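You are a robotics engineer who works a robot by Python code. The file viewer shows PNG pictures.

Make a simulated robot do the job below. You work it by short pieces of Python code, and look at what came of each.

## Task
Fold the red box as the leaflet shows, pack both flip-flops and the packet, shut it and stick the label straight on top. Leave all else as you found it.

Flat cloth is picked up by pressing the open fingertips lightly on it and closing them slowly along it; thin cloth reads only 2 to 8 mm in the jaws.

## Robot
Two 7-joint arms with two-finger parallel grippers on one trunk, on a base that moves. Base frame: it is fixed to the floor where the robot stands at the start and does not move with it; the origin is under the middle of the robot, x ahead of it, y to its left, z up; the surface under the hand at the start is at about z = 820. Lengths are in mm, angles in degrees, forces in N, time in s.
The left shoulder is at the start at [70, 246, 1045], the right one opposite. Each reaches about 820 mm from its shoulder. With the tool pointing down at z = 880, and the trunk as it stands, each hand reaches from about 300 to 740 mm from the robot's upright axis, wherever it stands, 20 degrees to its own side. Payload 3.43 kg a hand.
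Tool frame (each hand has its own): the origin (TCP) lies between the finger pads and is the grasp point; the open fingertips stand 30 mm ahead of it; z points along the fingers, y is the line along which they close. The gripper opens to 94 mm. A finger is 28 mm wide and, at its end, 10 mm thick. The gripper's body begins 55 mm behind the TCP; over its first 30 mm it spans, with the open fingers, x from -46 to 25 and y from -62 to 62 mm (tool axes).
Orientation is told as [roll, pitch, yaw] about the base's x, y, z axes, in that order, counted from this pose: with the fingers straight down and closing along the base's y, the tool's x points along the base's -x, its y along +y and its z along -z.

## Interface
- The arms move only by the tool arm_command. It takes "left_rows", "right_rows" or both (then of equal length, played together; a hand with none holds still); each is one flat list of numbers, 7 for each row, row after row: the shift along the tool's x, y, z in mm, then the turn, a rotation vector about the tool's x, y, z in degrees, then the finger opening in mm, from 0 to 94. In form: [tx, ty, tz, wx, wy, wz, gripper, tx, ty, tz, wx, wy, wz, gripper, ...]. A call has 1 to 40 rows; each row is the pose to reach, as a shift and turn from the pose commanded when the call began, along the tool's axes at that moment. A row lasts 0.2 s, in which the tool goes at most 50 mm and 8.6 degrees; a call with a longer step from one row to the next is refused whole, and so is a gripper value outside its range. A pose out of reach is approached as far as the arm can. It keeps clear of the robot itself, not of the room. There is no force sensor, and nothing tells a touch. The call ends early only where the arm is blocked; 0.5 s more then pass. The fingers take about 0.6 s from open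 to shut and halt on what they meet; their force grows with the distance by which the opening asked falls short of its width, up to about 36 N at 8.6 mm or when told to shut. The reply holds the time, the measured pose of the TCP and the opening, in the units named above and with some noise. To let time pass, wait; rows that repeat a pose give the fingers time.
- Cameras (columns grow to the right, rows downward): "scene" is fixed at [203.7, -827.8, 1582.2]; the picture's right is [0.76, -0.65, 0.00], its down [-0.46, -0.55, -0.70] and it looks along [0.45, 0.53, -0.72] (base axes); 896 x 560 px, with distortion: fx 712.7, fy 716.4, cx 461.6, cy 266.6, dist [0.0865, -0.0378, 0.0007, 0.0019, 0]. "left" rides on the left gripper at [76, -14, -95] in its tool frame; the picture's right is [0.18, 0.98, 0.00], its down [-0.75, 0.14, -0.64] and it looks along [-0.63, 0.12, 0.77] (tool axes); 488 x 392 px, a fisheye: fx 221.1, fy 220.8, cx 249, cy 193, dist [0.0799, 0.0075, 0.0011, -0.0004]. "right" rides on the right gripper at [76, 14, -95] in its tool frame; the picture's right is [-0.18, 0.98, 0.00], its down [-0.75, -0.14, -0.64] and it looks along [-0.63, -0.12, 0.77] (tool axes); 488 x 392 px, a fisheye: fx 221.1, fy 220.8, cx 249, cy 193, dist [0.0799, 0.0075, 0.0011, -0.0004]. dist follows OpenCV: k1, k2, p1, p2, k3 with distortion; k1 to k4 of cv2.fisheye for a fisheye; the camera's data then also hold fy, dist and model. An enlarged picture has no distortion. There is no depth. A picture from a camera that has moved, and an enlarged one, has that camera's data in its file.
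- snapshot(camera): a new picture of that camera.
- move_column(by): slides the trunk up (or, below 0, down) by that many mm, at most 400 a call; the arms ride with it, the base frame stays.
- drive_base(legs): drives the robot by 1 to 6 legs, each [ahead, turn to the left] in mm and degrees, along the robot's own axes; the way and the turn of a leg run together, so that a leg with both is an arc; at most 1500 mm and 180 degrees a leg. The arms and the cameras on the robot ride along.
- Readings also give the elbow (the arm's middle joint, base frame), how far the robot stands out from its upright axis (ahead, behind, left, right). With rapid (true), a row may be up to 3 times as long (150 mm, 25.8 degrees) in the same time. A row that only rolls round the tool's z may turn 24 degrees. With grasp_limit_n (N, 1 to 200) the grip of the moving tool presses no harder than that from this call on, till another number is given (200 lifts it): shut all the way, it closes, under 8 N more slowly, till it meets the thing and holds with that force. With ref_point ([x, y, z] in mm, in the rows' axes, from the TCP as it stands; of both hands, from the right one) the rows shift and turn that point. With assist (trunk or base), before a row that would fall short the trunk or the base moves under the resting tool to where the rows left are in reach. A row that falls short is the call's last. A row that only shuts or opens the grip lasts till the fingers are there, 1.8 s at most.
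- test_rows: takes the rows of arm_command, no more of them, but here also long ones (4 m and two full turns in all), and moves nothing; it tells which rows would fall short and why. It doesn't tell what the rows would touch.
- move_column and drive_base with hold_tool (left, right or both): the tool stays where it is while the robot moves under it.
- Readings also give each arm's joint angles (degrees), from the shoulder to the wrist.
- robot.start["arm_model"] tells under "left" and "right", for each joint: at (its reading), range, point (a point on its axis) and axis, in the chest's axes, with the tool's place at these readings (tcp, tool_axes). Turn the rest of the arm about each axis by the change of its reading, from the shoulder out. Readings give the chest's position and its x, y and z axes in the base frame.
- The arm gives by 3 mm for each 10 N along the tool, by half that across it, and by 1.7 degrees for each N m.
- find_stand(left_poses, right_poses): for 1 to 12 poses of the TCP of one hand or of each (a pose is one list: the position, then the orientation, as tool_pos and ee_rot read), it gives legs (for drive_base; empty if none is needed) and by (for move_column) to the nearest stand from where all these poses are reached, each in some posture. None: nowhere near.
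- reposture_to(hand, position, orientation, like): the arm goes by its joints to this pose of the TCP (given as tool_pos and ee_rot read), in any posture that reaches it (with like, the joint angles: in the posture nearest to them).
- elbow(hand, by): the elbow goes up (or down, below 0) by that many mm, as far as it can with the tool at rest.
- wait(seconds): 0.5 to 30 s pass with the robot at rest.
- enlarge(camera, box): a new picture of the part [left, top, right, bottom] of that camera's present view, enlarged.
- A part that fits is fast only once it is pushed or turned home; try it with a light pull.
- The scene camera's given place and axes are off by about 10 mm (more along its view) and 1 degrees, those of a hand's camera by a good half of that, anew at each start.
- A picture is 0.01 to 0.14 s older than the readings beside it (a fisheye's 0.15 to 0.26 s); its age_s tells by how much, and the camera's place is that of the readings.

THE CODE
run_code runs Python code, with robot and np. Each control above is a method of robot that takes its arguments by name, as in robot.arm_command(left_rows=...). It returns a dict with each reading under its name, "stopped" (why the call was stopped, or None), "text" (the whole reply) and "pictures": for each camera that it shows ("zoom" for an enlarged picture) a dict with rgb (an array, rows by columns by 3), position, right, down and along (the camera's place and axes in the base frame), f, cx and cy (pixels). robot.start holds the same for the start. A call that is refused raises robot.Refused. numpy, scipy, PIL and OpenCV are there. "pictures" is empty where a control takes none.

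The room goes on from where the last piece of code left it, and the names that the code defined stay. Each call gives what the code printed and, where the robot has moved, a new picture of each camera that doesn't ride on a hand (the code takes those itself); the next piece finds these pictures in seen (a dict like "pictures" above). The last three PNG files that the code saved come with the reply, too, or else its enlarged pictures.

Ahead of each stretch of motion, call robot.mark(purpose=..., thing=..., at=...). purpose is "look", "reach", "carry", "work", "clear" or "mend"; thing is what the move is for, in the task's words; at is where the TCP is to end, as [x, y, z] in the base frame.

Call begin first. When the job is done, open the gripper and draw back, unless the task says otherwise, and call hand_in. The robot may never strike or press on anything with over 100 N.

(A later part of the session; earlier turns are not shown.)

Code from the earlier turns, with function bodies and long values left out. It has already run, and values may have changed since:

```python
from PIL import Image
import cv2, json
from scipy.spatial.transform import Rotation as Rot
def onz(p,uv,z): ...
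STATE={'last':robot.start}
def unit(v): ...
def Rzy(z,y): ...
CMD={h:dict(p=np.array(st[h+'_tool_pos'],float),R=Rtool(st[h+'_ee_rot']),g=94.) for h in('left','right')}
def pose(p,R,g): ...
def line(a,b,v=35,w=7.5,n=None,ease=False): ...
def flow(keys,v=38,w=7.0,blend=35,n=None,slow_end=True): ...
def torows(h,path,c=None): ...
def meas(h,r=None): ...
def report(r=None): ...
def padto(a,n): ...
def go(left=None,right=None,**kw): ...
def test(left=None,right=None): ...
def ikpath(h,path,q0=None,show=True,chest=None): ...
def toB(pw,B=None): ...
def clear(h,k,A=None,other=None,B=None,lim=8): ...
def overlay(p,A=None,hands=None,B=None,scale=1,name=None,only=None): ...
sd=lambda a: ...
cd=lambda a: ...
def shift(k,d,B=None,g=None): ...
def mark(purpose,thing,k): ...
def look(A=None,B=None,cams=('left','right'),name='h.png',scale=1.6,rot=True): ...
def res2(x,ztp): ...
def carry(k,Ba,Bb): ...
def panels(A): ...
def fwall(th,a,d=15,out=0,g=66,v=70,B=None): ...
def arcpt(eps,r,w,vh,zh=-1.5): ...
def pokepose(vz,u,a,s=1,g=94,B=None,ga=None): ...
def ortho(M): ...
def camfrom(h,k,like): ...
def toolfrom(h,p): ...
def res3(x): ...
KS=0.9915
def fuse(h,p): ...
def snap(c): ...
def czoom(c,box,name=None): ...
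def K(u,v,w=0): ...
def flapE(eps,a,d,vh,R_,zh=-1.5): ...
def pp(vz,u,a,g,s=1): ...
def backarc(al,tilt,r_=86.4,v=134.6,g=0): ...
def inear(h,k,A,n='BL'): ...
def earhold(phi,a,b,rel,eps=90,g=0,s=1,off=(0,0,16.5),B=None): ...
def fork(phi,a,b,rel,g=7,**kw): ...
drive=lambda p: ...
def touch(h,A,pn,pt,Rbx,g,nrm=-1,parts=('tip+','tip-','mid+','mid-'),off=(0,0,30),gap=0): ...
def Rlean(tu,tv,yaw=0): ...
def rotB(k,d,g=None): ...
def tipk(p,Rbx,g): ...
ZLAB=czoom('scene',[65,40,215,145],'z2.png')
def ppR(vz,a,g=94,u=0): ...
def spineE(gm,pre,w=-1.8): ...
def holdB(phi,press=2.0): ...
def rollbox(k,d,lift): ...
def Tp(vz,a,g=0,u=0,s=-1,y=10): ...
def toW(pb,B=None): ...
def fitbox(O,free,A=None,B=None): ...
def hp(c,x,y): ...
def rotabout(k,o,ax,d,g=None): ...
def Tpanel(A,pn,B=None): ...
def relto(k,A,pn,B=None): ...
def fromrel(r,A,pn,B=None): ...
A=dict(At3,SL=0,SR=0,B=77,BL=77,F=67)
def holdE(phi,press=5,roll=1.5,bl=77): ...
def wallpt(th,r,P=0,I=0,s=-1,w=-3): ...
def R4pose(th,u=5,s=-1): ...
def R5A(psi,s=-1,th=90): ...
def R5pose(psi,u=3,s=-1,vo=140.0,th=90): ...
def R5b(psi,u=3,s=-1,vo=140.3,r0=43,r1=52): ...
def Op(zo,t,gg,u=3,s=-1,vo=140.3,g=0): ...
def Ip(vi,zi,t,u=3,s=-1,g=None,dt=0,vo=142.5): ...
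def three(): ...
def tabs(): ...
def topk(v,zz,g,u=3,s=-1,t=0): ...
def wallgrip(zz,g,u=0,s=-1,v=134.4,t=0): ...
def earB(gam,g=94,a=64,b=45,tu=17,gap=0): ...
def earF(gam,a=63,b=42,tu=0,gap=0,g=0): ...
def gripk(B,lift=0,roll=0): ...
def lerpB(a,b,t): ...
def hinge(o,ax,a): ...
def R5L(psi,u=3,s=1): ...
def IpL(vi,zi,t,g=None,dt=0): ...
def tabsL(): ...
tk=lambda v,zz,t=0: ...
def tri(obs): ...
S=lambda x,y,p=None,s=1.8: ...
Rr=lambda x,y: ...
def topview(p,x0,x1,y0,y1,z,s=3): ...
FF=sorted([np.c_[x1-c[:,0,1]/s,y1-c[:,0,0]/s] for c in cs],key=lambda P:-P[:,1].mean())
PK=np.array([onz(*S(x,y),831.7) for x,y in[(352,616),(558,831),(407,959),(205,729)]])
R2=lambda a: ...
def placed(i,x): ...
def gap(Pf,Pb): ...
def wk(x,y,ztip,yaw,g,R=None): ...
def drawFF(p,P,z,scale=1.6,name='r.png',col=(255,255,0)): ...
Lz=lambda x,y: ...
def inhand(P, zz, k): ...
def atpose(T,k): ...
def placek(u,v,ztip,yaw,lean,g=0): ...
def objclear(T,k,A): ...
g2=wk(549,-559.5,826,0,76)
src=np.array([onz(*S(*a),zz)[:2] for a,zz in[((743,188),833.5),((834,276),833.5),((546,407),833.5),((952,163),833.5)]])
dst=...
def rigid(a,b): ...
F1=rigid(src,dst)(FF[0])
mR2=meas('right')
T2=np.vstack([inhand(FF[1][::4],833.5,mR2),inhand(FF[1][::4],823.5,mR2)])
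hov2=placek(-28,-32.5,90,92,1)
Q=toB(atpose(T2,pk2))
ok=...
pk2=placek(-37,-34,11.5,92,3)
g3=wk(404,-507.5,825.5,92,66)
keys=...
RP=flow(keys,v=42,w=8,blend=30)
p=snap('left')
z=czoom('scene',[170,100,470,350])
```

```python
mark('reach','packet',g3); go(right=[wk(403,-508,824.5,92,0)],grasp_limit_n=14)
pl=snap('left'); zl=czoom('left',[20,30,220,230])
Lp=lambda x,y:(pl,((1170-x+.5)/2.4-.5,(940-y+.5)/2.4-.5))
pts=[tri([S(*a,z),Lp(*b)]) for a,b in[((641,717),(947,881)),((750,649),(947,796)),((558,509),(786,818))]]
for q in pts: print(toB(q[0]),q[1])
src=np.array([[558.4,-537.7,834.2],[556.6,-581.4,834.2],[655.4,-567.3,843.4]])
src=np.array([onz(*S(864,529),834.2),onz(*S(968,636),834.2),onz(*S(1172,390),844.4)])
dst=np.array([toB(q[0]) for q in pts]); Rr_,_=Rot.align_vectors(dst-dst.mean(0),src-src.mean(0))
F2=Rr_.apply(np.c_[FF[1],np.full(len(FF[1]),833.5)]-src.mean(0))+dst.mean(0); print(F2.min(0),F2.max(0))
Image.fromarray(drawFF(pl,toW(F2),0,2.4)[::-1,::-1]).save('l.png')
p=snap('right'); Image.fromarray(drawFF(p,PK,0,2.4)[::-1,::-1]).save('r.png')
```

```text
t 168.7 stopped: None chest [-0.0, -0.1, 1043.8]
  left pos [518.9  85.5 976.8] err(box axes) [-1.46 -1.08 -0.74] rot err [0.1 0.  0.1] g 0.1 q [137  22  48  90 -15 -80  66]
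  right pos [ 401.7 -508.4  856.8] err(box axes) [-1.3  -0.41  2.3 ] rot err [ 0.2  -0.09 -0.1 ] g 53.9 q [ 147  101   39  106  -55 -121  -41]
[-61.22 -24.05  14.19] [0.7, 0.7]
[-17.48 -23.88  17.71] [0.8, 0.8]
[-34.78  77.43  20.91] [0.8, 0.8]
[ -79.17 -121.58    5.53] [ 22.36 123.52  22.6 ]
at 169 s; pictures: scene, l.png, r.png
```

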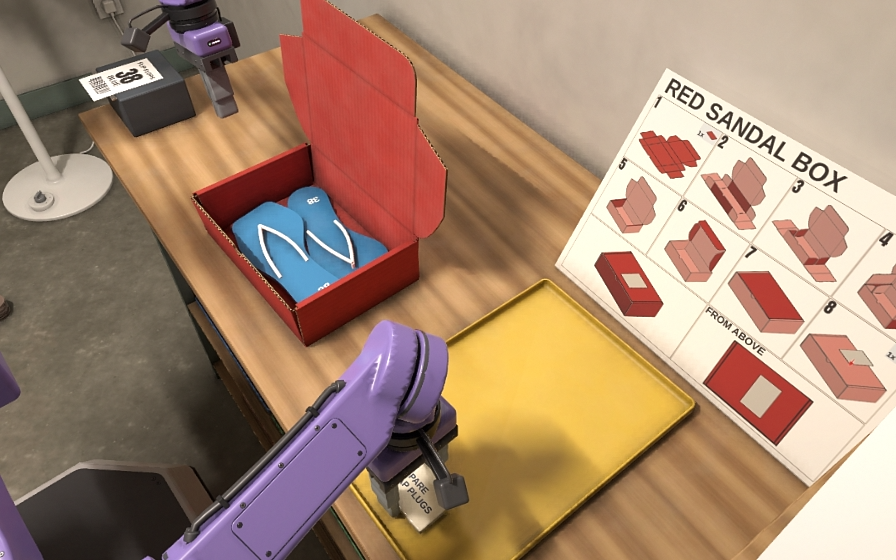

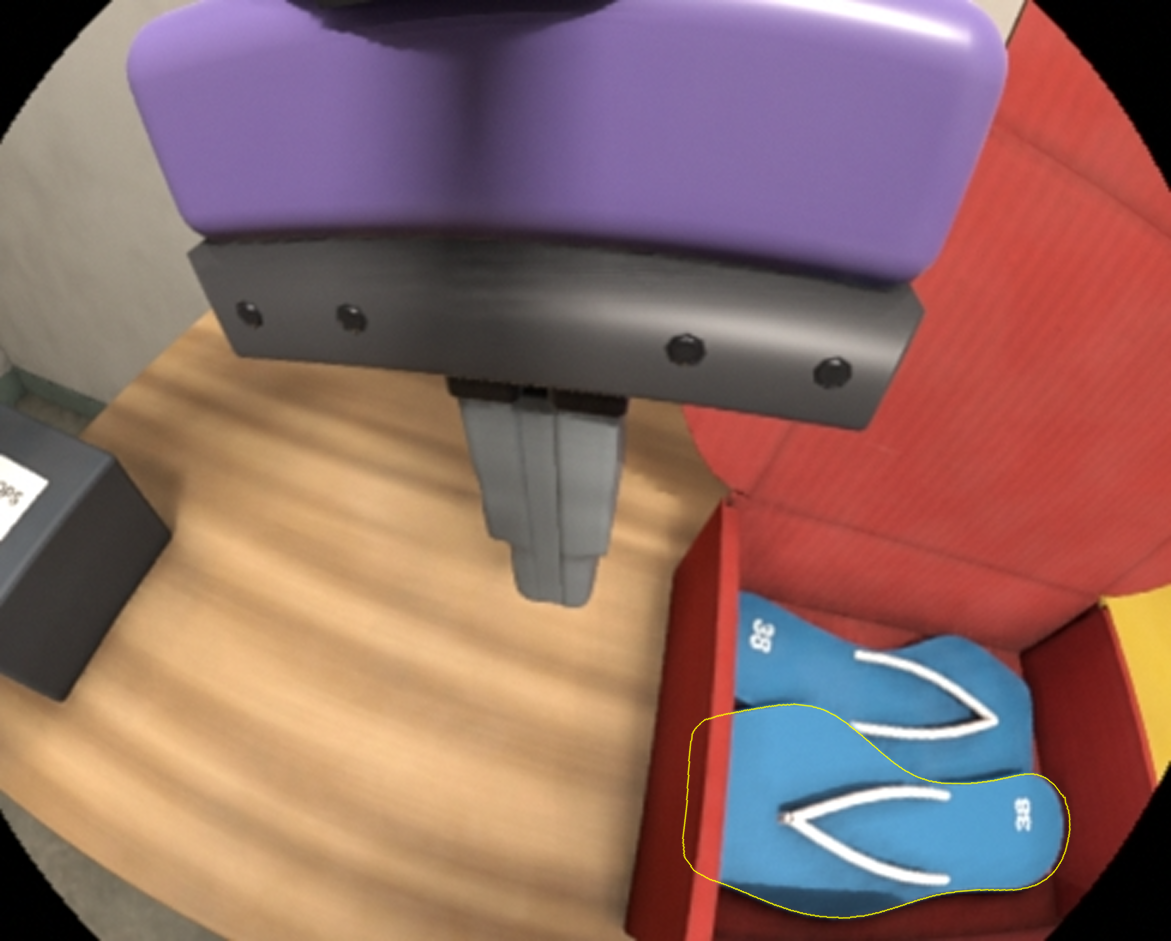

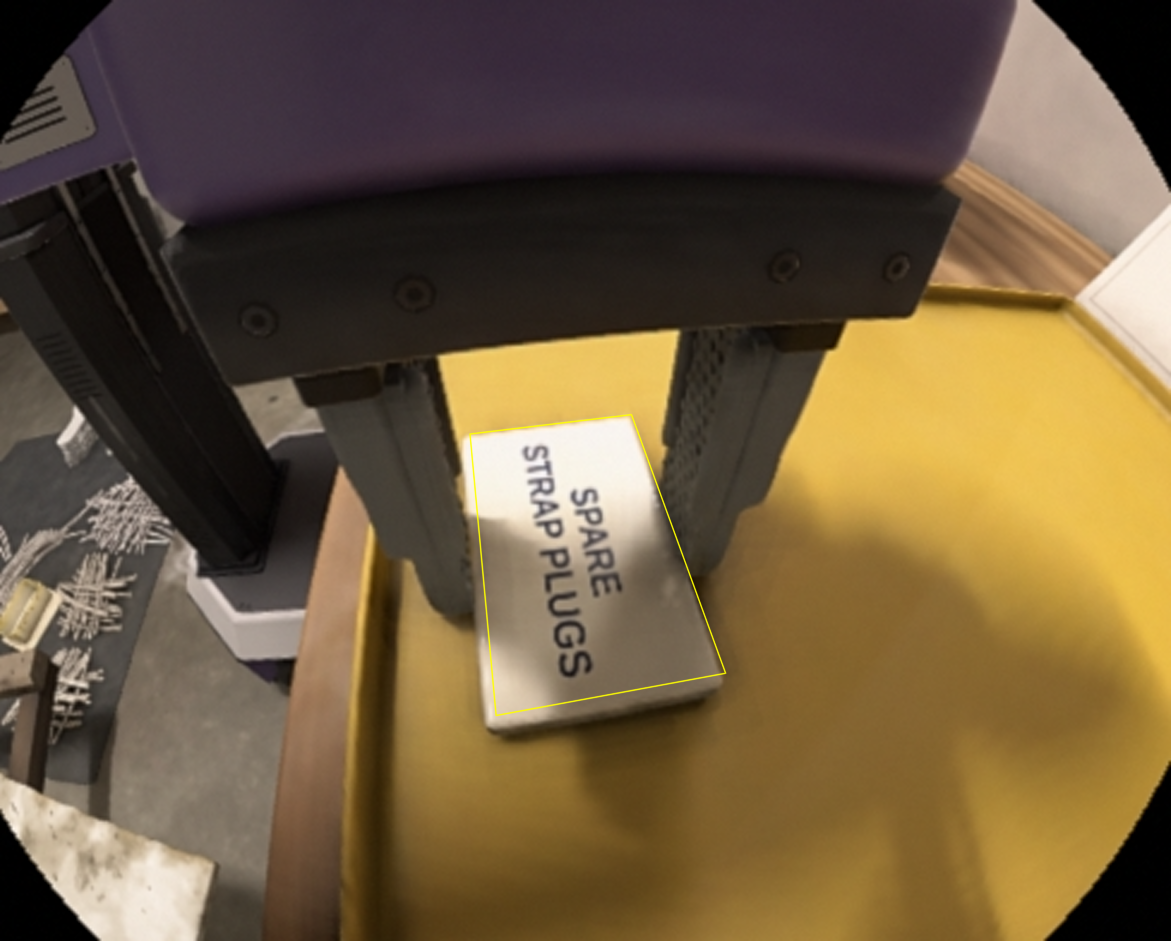

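```python
pk3=placek(-36,-71,22,90,5)
keys=[CMD['right'],wk(406,-503,865,92,0),wk(440,-350,925,91,0),placek(-38,-90,108,90,1),placek(-35,-71,70,90,3),pk3]
RP=flow(keys,v=40,w=8,blend=30)
T3=np.vstack([inhand(np.linspace(PK[i,:2],PK[(i+1)%4,:2],20),zz,meas('right')) for i in range(4) for zz in(823.5,831.7)])
for k in RP: print(k['p'],objclear(T3,k,A),clear('right',dict(k,g=62),A,other=CMD['left'],lim=12))
mark('carry','packet',pk3); go(right=RP); go(right=[dict(pk3,g=64)])
p=snap('right'); Image.fromarray(overlay(p,None,scale=2.4)[::-1,::-1]).save('r.png')
p=snap('left'); Image.fromarray(overlay(p,None,scale=2.4)[::-1,::-1]).save('l.png')
print({k:v for k,v in robot.start['arm_model']['right'].items()} if isinstance(robot.start['arm_model']['right'],dict) else robot.start['arm_model']['right'])
```

```text
[ 404.57 -505.36  875.5 ] [(68.5, 'trayrim'), (194.9, 'SR')] []
[ 408.49 -491.32  897.31] [(60.0, 'trayrim'), (180.8, 'SR')] []
[ 414.81 -463.35  910.55] [(46.5, 'trayrim'), (152.9, 'SR')] []
[ 421.97 -431.13  923.19] [(50.2, 'trayrim'), (120.7, 'PR')] []
[ 429.66 -396.52  936.76] [(63.9, 'trayrim'), (86.4, 'PR')] []
[ 437.74 -360.19  950.02] [(53.5, 'PR'), (53.5, 'SR')] []
[ 446.33 -321.65  956.26] [(27.3, 'SR'), (27.4, 'PR')] []
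[ 454.92 -283.1   958.  ] [(25.9, 'SR'), (26.0, 'PR')] []
[ 463.18 -246.09  959.65] [(27.5, 'SR'), (27.6, 'PR')] []
[ 469.89 -213.44  950.9 ] [(19.1, 'IR'), (19.2, 'PR')] []
[ 471.39 -199.81  922.86] [(13.7, 'IR'), (13.8, 'PR')] []
[ 470.76 -197.15  896.09] [(16.3, 'IR'), (19.1, 'FR')] [(11.2, 'mid+', 'F')]
[ 469.86 -197.14  874.89] [(16.3, 'IR'), (16.4, 'floor')] [(8.4, 'mid+', 'F')]
t 171.9 stopped: None chest [1.2, -0.0, 1045.2]
  left pos [518.8  85.7 976.8] err(box axes) [-1.56 -0.88 -0.74] rot err [0.1 0.  0.1] g 0.1 q [137  22  48  90 -16 -80  66]
  right pos [ 469.4 -196.1  874.2] err(box axes) [-0.46  1.04 -0.69] rot err [ 0.1  -0.1  -0.25] g 53.8 q [129  47  49 115 -52 -80 -10]
t 172.5 stopped: None chest [1.3, -0.0, 1045.2]
  left pos [518.9  85.7 976.8] err(box axes) [-1.46 -0.88 -0.74] rot err [0.1 0.  0.1] g 0.1 q [137  22  48  90 -16 -80  66]
  right pos [ 469.8 -196.3  873.9] err(box axes) [-0.06  0.84 -0.99] rot err [ 0.1  -0.1  -0.25] g 64.0 q [129  47  49 115 -52 -80 -10]
{'at': [169.6, 19.58, 22.48, 125.67, -9.66, -64.4, 53.98], 'range': [[-66.0, 170.0], [-23.0, 147.0], [-147.0, 147.0], [2.0, 144.0], [-164.0, 164.0], [-164.0, 164.0], [-172.0, 172.0]], 'point': [[69.9, -177.1, 0.1], [69.9, -246.3, 0.1], [84.7, -275.4, 80.6], [146.8, -332.6, 267.2], [237.4, -282.2, 227.4], [387.0, -171.2, 97.0], [387.1, -171.2, 42.0]], 'axis': [[0.0, -1.0, 0.0], [0.9836, 0.0, -0.1804], [0.17, -0.3351, 0.9267], [-0.3202, 0.8706, 0.3735], [0.658, 0.488, -0.5735], [0.7015, -0.5081, -0.4997], [0.0008, 0.0003, -1.0]], 'slides': [False, False, False, False, False, False, False], 'tcp': [387.2, -171.1, -93.0], 'tool_axes': [[-1.0, -0.0014, -0.0008], [-0.0014, 1.0, 0.0003], [0.0008, 0.0003, -1.0]]}
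at 173 s; pictures: scene, r.png, l.png
```

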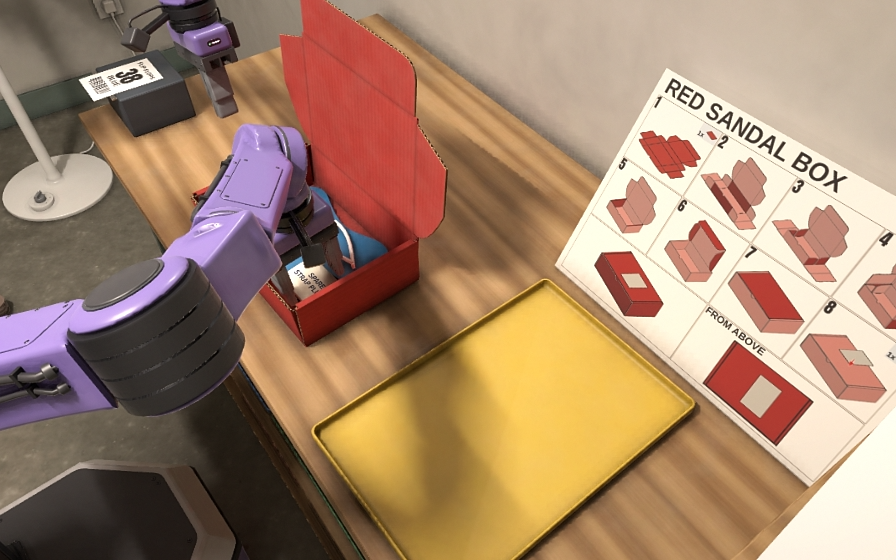

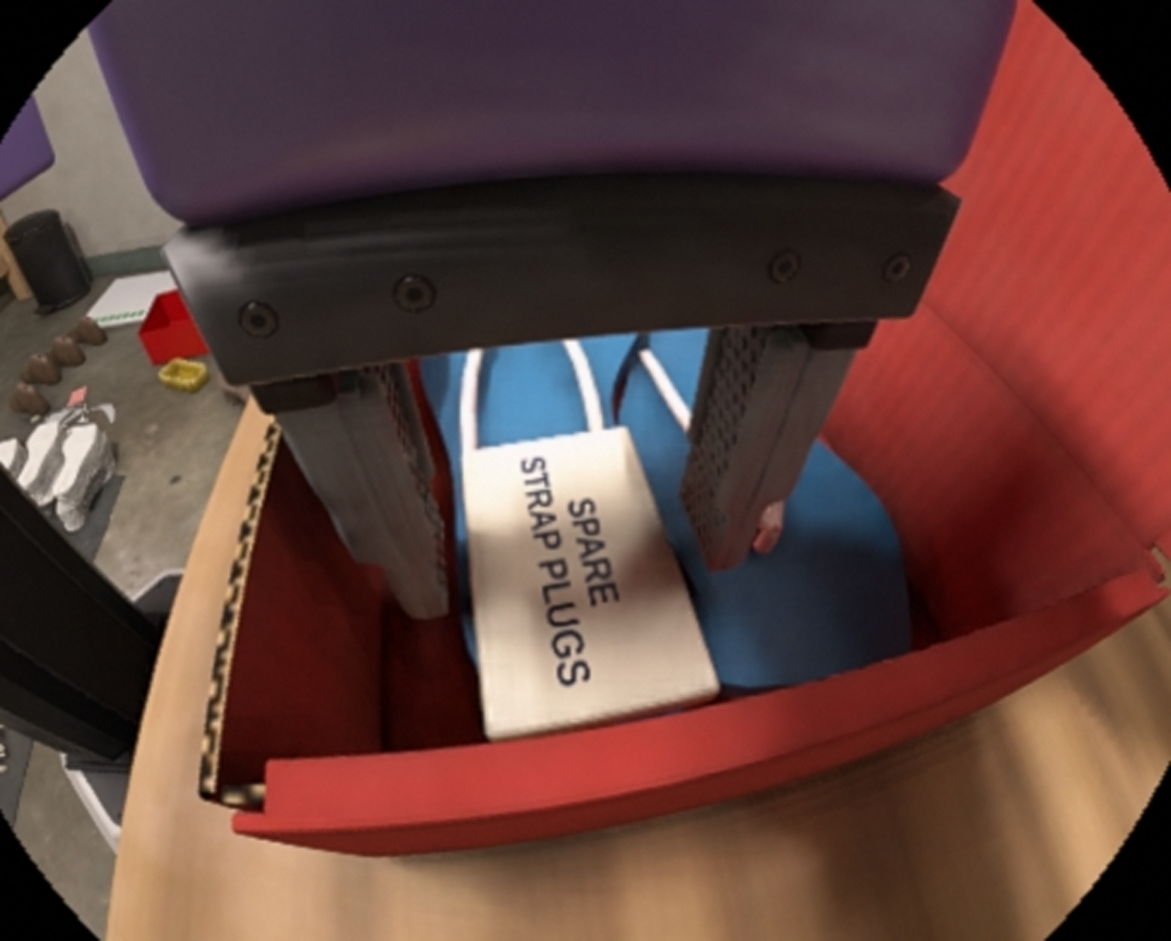

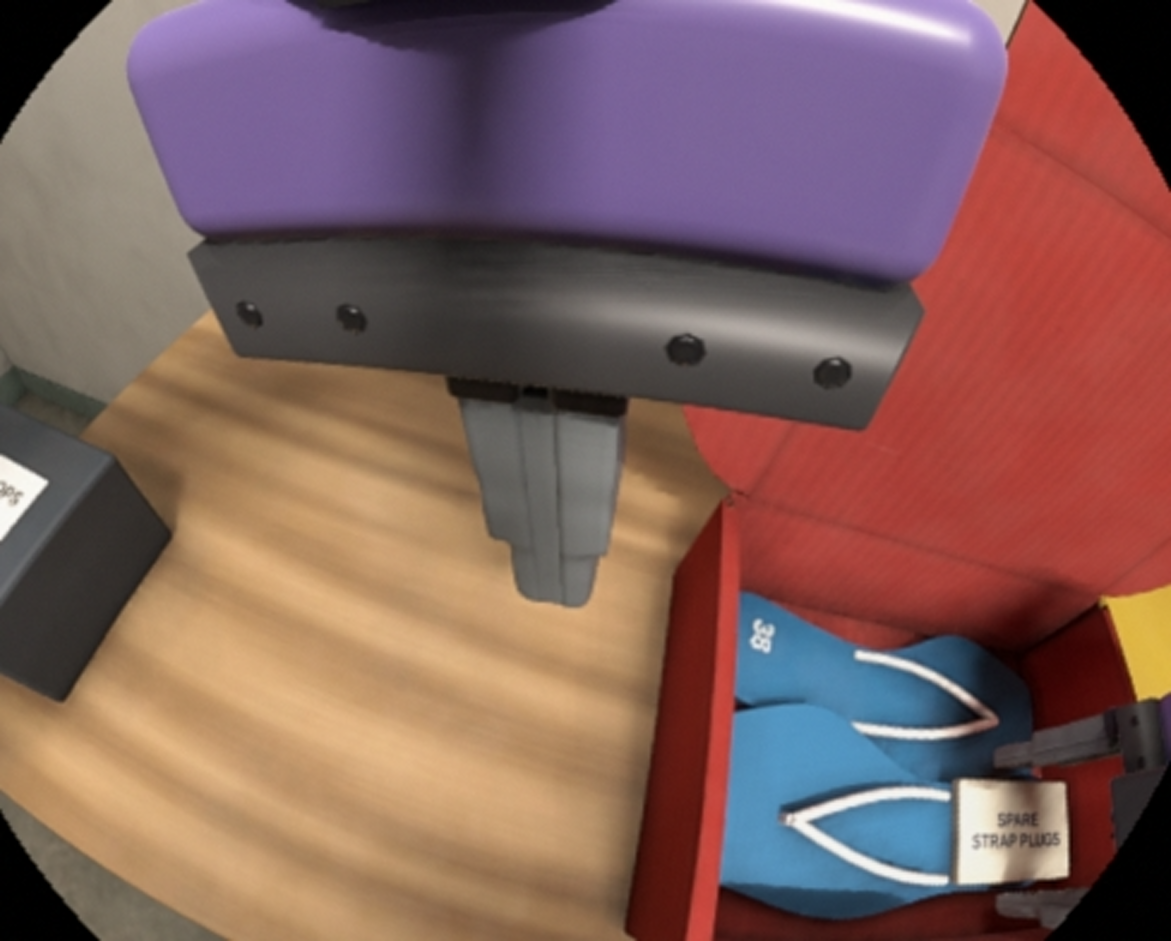

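```python
def pinch(A,pn,pt,f,ys,g,back=0):
    o,R=Tpanel(A,pn); z_=R@unit([f[0],f[1],0]); Rt=Rzy(z_,ys*R[:,2])
    return pose(o+R@[pt[0],pt[1],-1.5]-z_*(30+back),Rt,g)
LH=167.5*KS
def tuckk(A,g,v=-30,kap=0,back=0,depth=22):
    return pinch(A,'T',(416.5*KS-depth,v),(-cd(kap),sd(kap)),1,g,back)
def dustk(A,s,g,kap=40,back=0,depth=24):
    Q=np.array([318,s*193.5])*KS; f=np.array([-cd(kap),-s*sd(kap)])
    return pinch(A,'DL' if s>0 else 'DR',Q+f*depth,f,-s,g,back)
print({k:round(float(v),1) for k,v in A.items()})
for dzc in (100,200):
    ch=np.array([0,0,1045.+dzc]); print('chest +',dzc)
    k0=pose(CMD['right']['p']+[0,0,dzc],CMD['right']['R'],30)
    path=flow([k0,shift(tuckk(A,30,back=25),(-70,0,0)),tuckk(A,30,back=25),tuckk(A,30)])+[tuckk(dict(A,T=t),0) for t in range(0,101,10)]
    q=ikpath('right',path,chest=ch); print('tuck',np.round(q[-11]),np.round(q[-1]))
    At_=dict(A,T=48)
    for h,s in(('right',-1),('left',1)):
        st=[dict(At_,DL=d,DR=d) for d in range(0,91,10)]+[dict(At_,DL=90,DR=90,lid=l) for l in range(0,56,6)]
        kk=[dustk(a,s,0) for a in st]
        if h=='right': pre=line(path[-1],kk[0]); q0=q[-1]
        else: pre=line(pose(CMD['left']['p']+[0,0,dzc],CMD['left']['R'],0),kk[0]); q0=None
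        qq=ikpath(h,pre+kk,q0=q0,chest=ch); print(h,np.round(qq[len(pre)]),np.round(qq[len(pre)+9]),np.round(qq[-2]))
for a,k in zip(st,kk): print(a['DL'],a['lid'],toB(k['p']),[c for c in clear('left',k,a,other=dustk(a,-1,0),lim=25) if c[2]!='DL'])
```

```text
{'F': 85.5, 'B': 86.6, 'FL': 89.0, 'FR': 90.0, 'BL': 89.0, 'BR': 90.0, 'SL': 90.0, 'SR': 90.0, 'PL': 93.0, 'PR': 95.0, 'IL': 87.0, 'IR': 85.0, 'lid': -1.8, 'DL': 0.0, 'DR': 4.6, 'T': 0.0}
chest + 100
20 [ 127   35   35  131 -152 -104   75] 0.0 0.0
tuck [ 119.    7.   55.   35.   -1. -130.  -21.] [ 127.   35.   35.  131. -152. -104.   75.]
29 [ 161   32    5  140 -149  -47  148] 18.6 2.1
30 [ 153   29    4  140 -159  -60  165] 34.2 1.6
31 [ 140   35    6  140 -164  -83  172] 38.5 2.0
32 [ 127   43   13  140 -164 -102  172] 30.4 4.0
33 [ 123   47   14  143 -164 -111  172] 8.3 4.1
34 [ 113   49   20  141 -164 -121  172] 12.1 7.3
right [ 117.    7.  -33.   47. -164.  124.   18.] [ 162.  -23.  -13.  117. -120.   30.  117.] [ 123.   47.   14.  143. -164. -111.  172.]
28 [158 -22  43 123 -99 -57 165] 6.9 4.7
29 [154 -22  45 122 -97 -66 165] 14.7 9.8
30 [148 -22  46 121 -96 -75 165] 23.1 15.0
31 [142 -22  45 119 -96 -83 165] 31.8 20.2
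32 [135 -22  44 117 -98 -91 165] 41.0 25.1
left [100.  27.  80.  61. -17. -87. -35.] [146.  -1.  41.  99. -55. -48.  92.] [142. -22.  45. 119. -96. -83. 165.]
chest + 200
17 [ 105   34   38  122 -162 -112   80] 0.0 0.0
tuck [ 114.   14.   57.   51.  -17. -110.  -26.] [ 105.   34.   38.  122. -162. -112.   80.]
3 [ 139  -19   -3  126 -164  -70  137] 2.8 2.1
4 [ 139  -19   -3  125 -164  -66  137] 11.0 8.3
34 [ 96 -23 -11 122 -33 143 -34] 0.0 0.0
right [ 110.   12.  -20.   47. -164.  108.   24.] [147. -23. -12. 118. -79.  24.  83.] [104. -23.  -9. 128. -28. 130. -25.]
32 [  66   11   55  104 -155 -137  172] 0.0 0.0
left [ 91.  27.  79.  61. -23. -78. -44.] [139. -10.  34. 100. -71. -36. 106.] [  74.   11.   54.  109. -146. -135.  172.]
0 -1.848970217805674 [109.73 195.71 226.41] []
10 -1.848970217805674 [ 97.74 194.66 227.51] []
20 -1.848970217805674 [ 86.13 191.54 228.58] []
30 -1.848970217805674 [ 75.22 186.43 229.58] []
40 -1.848970217805674 [ 65.37 179.51 230.48] []
50 -1.848970217805674 [ 56.86 170.97 231.26] []
60 -1.848970217805674 [ 49.96 161.08 231.9 ] []
70 -1.848970217805674 [ 44.88 150.13 232.37] []
80 -1.848970217805674 [ 41.76 138.46 232.65] []
90 -1.848970217805674 [ 40.71 126.43 232.75] []
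90 0 [ 35.59 126.43 230.89] []
90 6 [ 19.44 126.43 223.75] []
90 12 [  4.13 126.43 214.96] []
90 18 [-10.19 126.43 204.62] []
90 24 [-23.34 126.43 192.83] []
90 30 [-35.19 126.43 179.74] []
90 36 [-45.6  126.43 165.48] []
90 42 [-54.47 126.43 150.21] []
90 48 [-61.69 126.43 134.1 ] []
90 54 [-67.19 126.43 117.31] [(15.2, 'cam', 'table')]
at 173 s; pictures: none, as the robot has not moved
```

```python
def dn(path,dz): return [pose(k['p']-[0,0,dz],k['R'],k['g']) for k in path]
def tst(left=None,right=None):
    P={h:p for h,p in(('left',left),('right',right)) if p}
    n=max(len(p) for p in P.values()); P={h:padto(list(p),n) for h,p in P.items()}
    return robot.test_rows(**{h+'_rows':torows(h,p) for h,p in P.items()})['text']
At_=dict(A,T=47)
for kap in (20,25,30,35):
    a=dict(At_,DL=90,DR=90); print(kap,[c for c in clear('left',dustk(a,1,20,kap),a,lim=30) if c[2]!='DL'])
for dz in (0,100,200):
  for kap in (30,):
    st=[dict(At_,DL=d,DR=d) for d in (0,30,60,90)]+[dict(At_,DL=90,DR=90,lid=l) for l in (12,24,36,42,48,54)]
    L=[dustk(st[0],1,30,kap,back=40)]+[dustk(a,1,0,kap) for a in st]; R_=[dustk(st[0],-1,30,kap,back=40)]+[dustk(a,-1,0,kap) for a in st]
    print(dz,kap,tst(left=dn(L,dz),right=dn(R_,dz)))
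```

```text
20 [(13.6, 'pack', 'T'), (14.0, 'rail', 'T'), (18.1, 'body', 'T'), (20.0, 'mount-', 'T'), (28.0, 'mid-', 'T'), (29.4, 'mount+', 'T')]
25 [(17.3, 'pack', 'T'), (19.6, 'rail', 'T'), (24.8, 'body', 'T'), (25.6, 'mount-', 'T')]
30 [(22.2, 'pack', 'T'), (25.0, 'rail', 'T')]
35 [(28.1, 'pack', 'T')]
0 30 right hand would fall short: row 2, 3, 4, 5, 6, 7, 8, 9, 10, 11 (row 2: joint 4, 6 at its end (1 is at the shoulder); short by 28.0 mm and 0.0 degrees; the last pose is in reach with the trunk moved by 100.0 mm; with assist the robot looks for a place from which the rows are in reach)
100 30 right hand would fall short: row 8, 9, 10, 11 (row 8: joint 4 at its end (1 is at the shoulder); short by 22.0 mm and 8.0 degrees; another posture of the arm reaches the last pose; with assist the robot looks for a place from which the rows are in reach)
200 30 every row is in reach
at 173 s; pictures: scene
```

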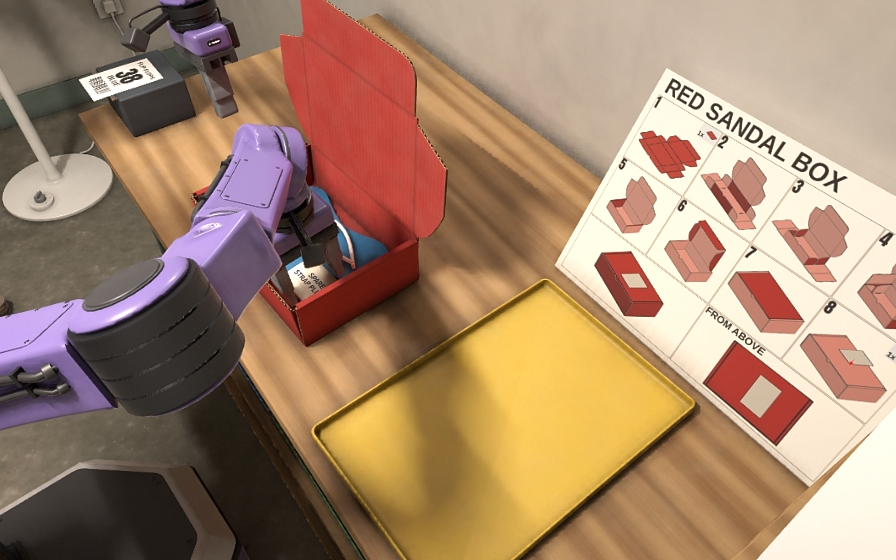

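```python
def tuckc(A,g,kap=45,back=0,depth=24):
    Q=np.array([411,-118.])*KS if kap<65 else np.array([395,-123.])*KS
    f=np.array([-cd(kap),sd(kap)]); return pinch(A,'T',Q+f*depth,f,1,g,back)
dz=200
for name,fn in(('centre',lambda a,g,back=0:tuckk(a,g,back=back)),('c30',lambda a,g,back=0:tuckc(a,g,30,back)),('c45',lambda a,g,back=0:tuckc(a,g,45,back)),('c60',lambda a,g,back=0:tuckc(a,g,60,back))):
    R1=[shift(fn(A,30,35),(-50,0,0)),fn(A,30,35),fn(A,0)]+[fn(dict(A,T=t),0) for t in(20,40,60,80,100,55)]+[fn(dict(A,T=50),30,40)]
    st=[dict(At_,DL=d,DR=d) for d in (0,30,60,90)]+[dict(At_,DL=90,DR=90,lid=l) for l in (12,24,36,42,48,54)]
    R_=[dustk(st[0],-1,30,28,back=40)]+[dustk(a,-1,0,28) for a in st]
    print(name,tst(right=dn(R1+R_,dz)))
    print('   ',[[c for c in clear('right',fn(dict(A,T=t),0),dict(A,T=t),lim=25) if c[2]!='T'] for t in (0,50,80,100)])
    print('   wrist',[np.round(fn(dict(A,T=t),0)['p']-190*fn(dict(A,T=t),0)['R'][:,2]) for t in (0,50,100)])
```

```text
centre every row is in reach
    [[], [], [], []]
   wrist [array([ 645., -157., 1339.]), array([ 433., -156., 1263.]), array([ 355., -156., 1052.])]
c30 every row is in reach
    [[], [], [], []]
   wrist [array([ 641., -342., 1306.]), array([ 456., -341., 1239.]), array([ 388., -341., 1055.])]
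c45 right hand would fall short: row 8, 9 (row 8: joint 3, 7 at its end (1 is at the shoulder); short by 17.0 mm and 15.0 degrees; another posture of the arm reaches the last pose; with assist the robot looks for a place from which the rows are in reach)
    [[], [], [], []]
   wrist [array([ 638., -382., 1275.]), array([ 478., -382., 1217.]), array([ 419., -382., 1057.])]
c60 right hand would fall short: row 8 (row 8: joint 3, 7 at its end (1 is at the shoulder); short by 9.0 mm and 8.0 degrees; another posture of the arm reaches the last pose; with assist the robot looks for a place from which the rows are in reach)
    [[], [], [], []]
   wrist [array([ 634., -414., 1234.]), array([ 506., -413., 1188.]), array([ 459., -413., 1061.])]
at 173 s; pictures: scene
```

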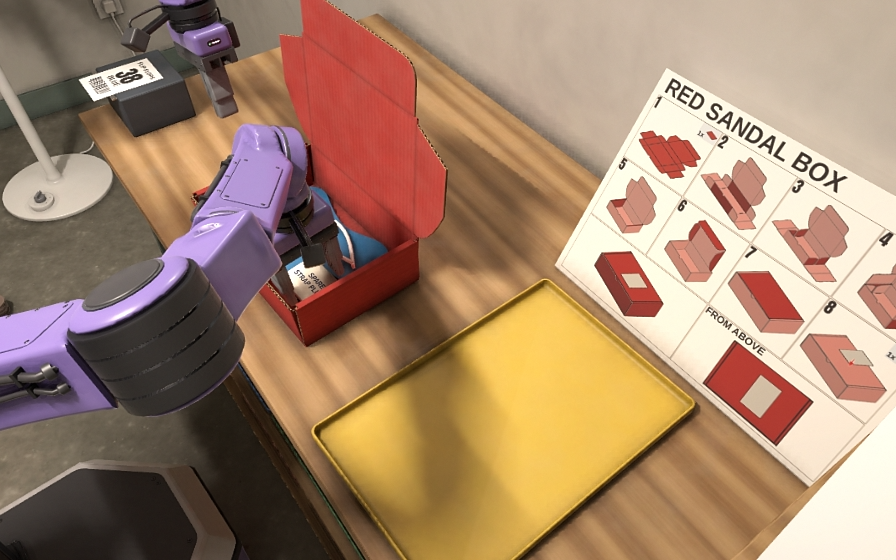

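```python
mark('reach','tuck flap',tuckc(A,0,30))
r=robot.move_column(by=200); STATE['last']=r
for h in CMD: CMD[h]=pose(CMD[h]['p']+[0,0,200],CMD[h]['R'],CMD[h]['g'])
report(r); print(r['trunk travel left (down, up)'])
z=czoom('scene',[170,0,470,350]); overlay(z,A,scale=1.8,name='z1.png')
P1=look(A)
```

```text
t 175.4 stopped: None chest [0.1, 0.0, 1244.2]
  left pos [ 520.2   86.2 1175.7] err(box axes) [-0.17 -0.37 -1.84] rot err [0.1 0.  0.1] g 0.1 q [136  23  48  90 -16 -80  66]
  right pos [ 470.1 -196.3 1072.9] err(box axes) [ 0.24  0.84 -1.99] rot err [ 0.1  -0.1  -0.25] g 64.0 q [129  47  49 115 -52 -80 -10]
[-825.0, 15.0]
at 175 s; pictures: scene, z1.png, h.png
```

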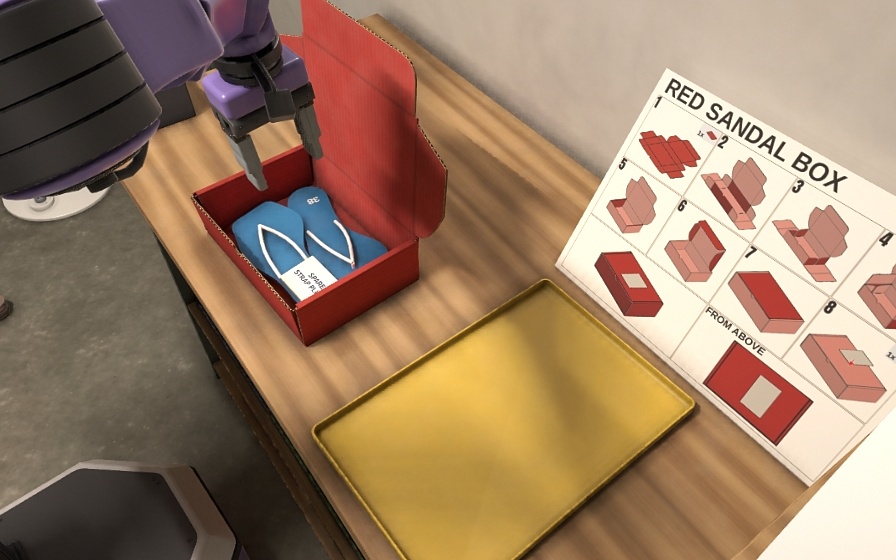

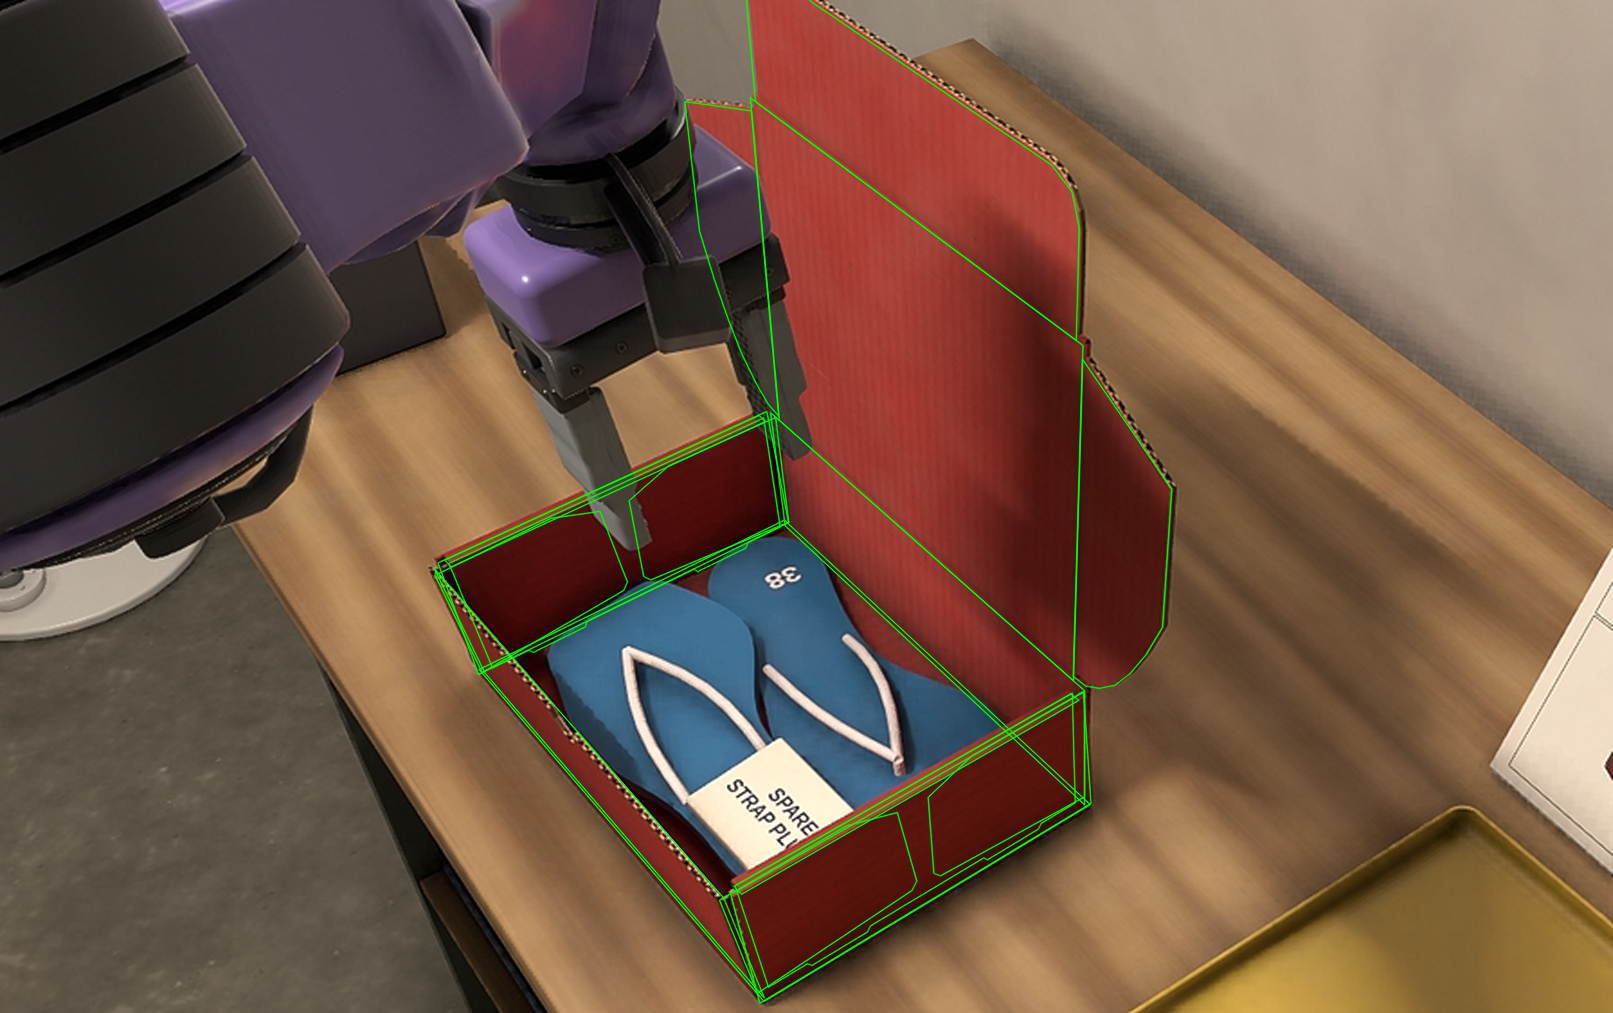

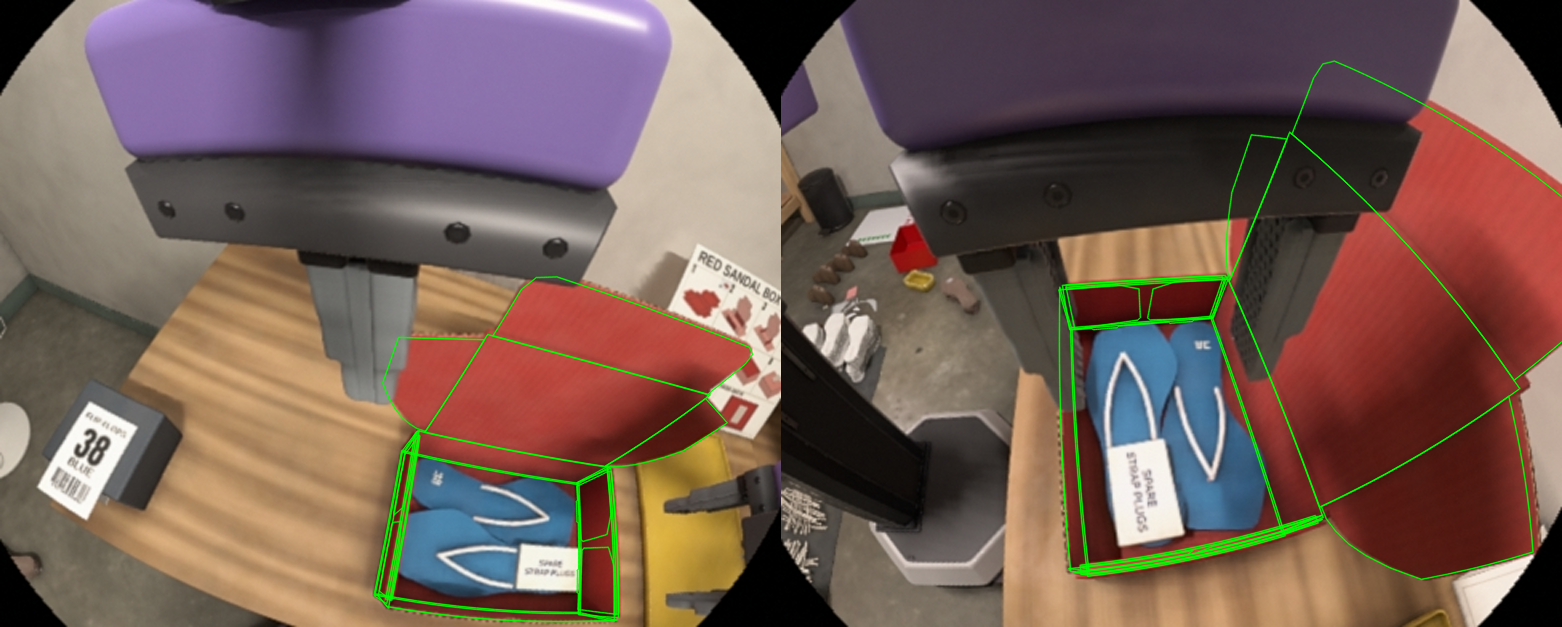

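```python
zs=czoom('scene',[380,90,460,250]); zrr=czoom('right',[0,10,170,180]); zll=czoom('left',[10,90,260,230])
Image.fromarray(np.hstack([cv2.resize(zs['rgb'],None,fx=976/zs['rgb'].shape[0],fy=976/zs['rgb'].shape[0],interpolation=cv2.INTER_CUBIC)[:976],cv2.resize(zrr['rgb'][::-1,::-1],None,fx=2,fy=2,interpolation=cv2.INTER_CUBIC)])).save('z1.png')
ZL2=czoom('left',[370,50,480,170]); Image.fromarray(cv2.resize(ZL2['rgb'][::-1,::-1],None,fx=2,fy=2,interpolation=cv2.INTER_CUBIC)).save('l.png')
overlay(ZLAB,None,scale=1.2,name='z2.png')
print(zs['rgb'].shape,ZLAB['rgb'].shape,ZLAB['position'],zs['position'])
```

```text
(563, 896, 3) (563, 896, 3) [ 210.72 -818.33 1570.76] [ 210.72 -818.33 1570.76]
at 175 s; pictures: l.png, z2.png
```

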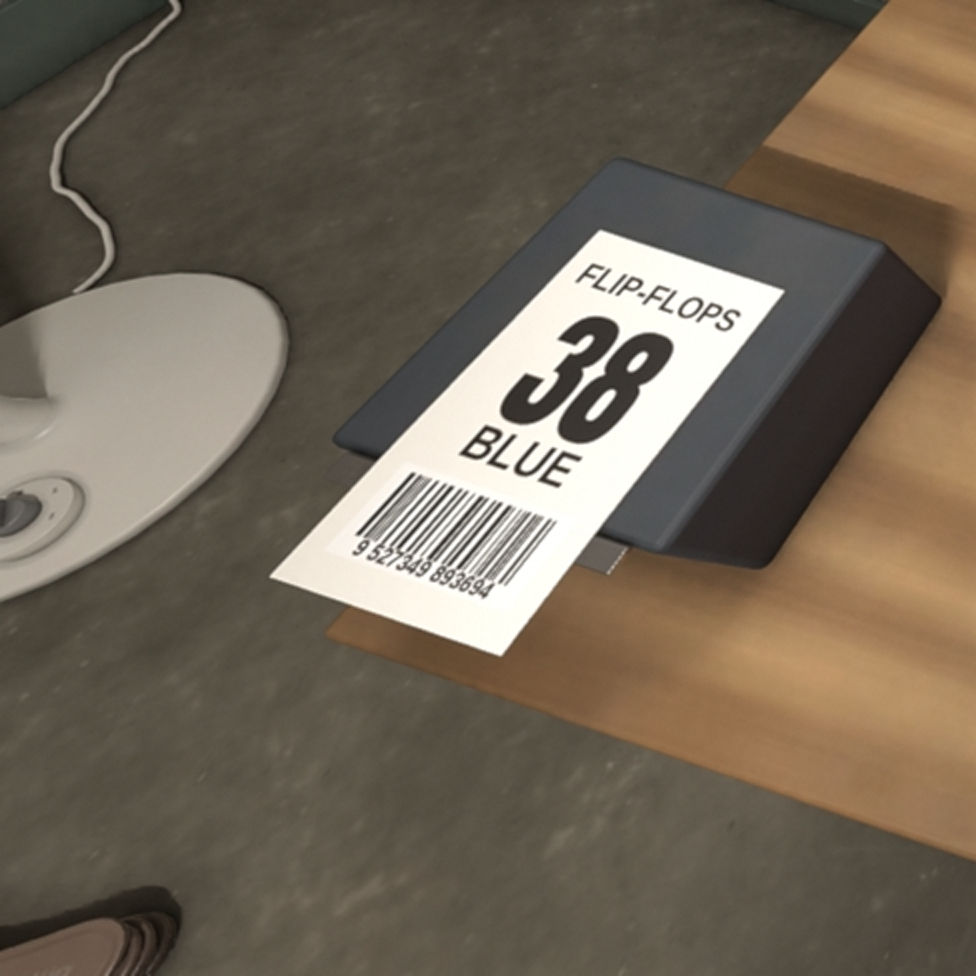

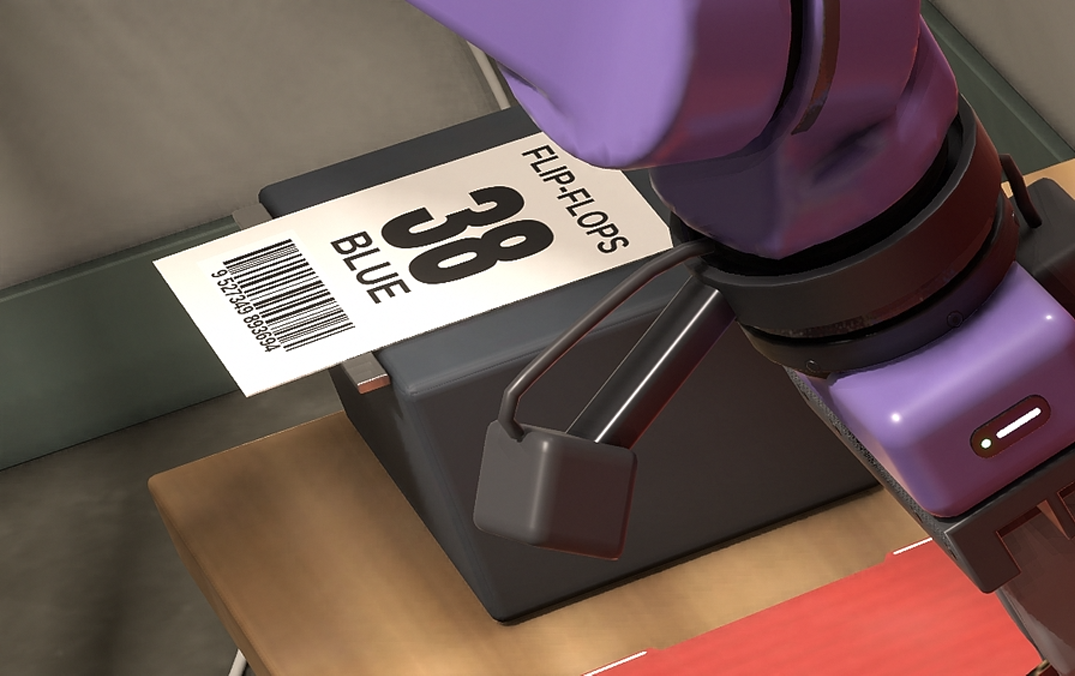

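```python
L2=lambda x,y:(ZL2,((975-x+.5)/2-.5,(975-y+.5)/2-.5))
for a,b in[((153,261),(272,577)),((246,396),(503,656)),((385,381),(627,551)),((395,392),(665,548))]: print(tri([S(*a,ZLAB,1.2),L2(*b)]))
for zz in(890,893):
    C=np.array([onz(*L2(*b),zz) for b in[(272,577),(503,656),(785,291),(600,231)]]); print(C,np.linalg.norm(C-np.roll(C,1,0),axis=1))
overlay(zs,A,scale=1.6,name='z1.png',only=['lid','DR','T','B'])
Image.fromarray(overlay(zrr,A,scale=2,only=['lid','DR','T','B'])[::-1,::-1]).save('r.png')
Image.fromarray(overlay(zll,A,scale=2.4,only=['lid','DR','DL','T','B'])[::-1,::-1]).save('l.png')
```

```text
(array([404.86, 399.56, 893.67]), [0.3, 0.3])
(array([400.09, 323.43, 893.64]), [0.1, 0.1])
(array([430.2 , 311.26, 891.16]), [0.2, 0.2])
(array([431.38, 300.83, 892.85]), [1.8, 1.8])
[[404.21 402.75 890.  ]
 [399.55 325.74 890.  ]
 [514.95 319.44 890.  ]
 [519.46 396.65 890.  ]] [115.42  77.15 115.57  77.33]
[[404.53 400.3  893.  ]
 [399.91 323.88 893.  ]
 [514.42 317.64 893.  ]
 [518.9  394.24 893.  ]] [114.53  76.56 114.68  76.74]
at 175 s; pictures: z1.png, r.png, l.png
```

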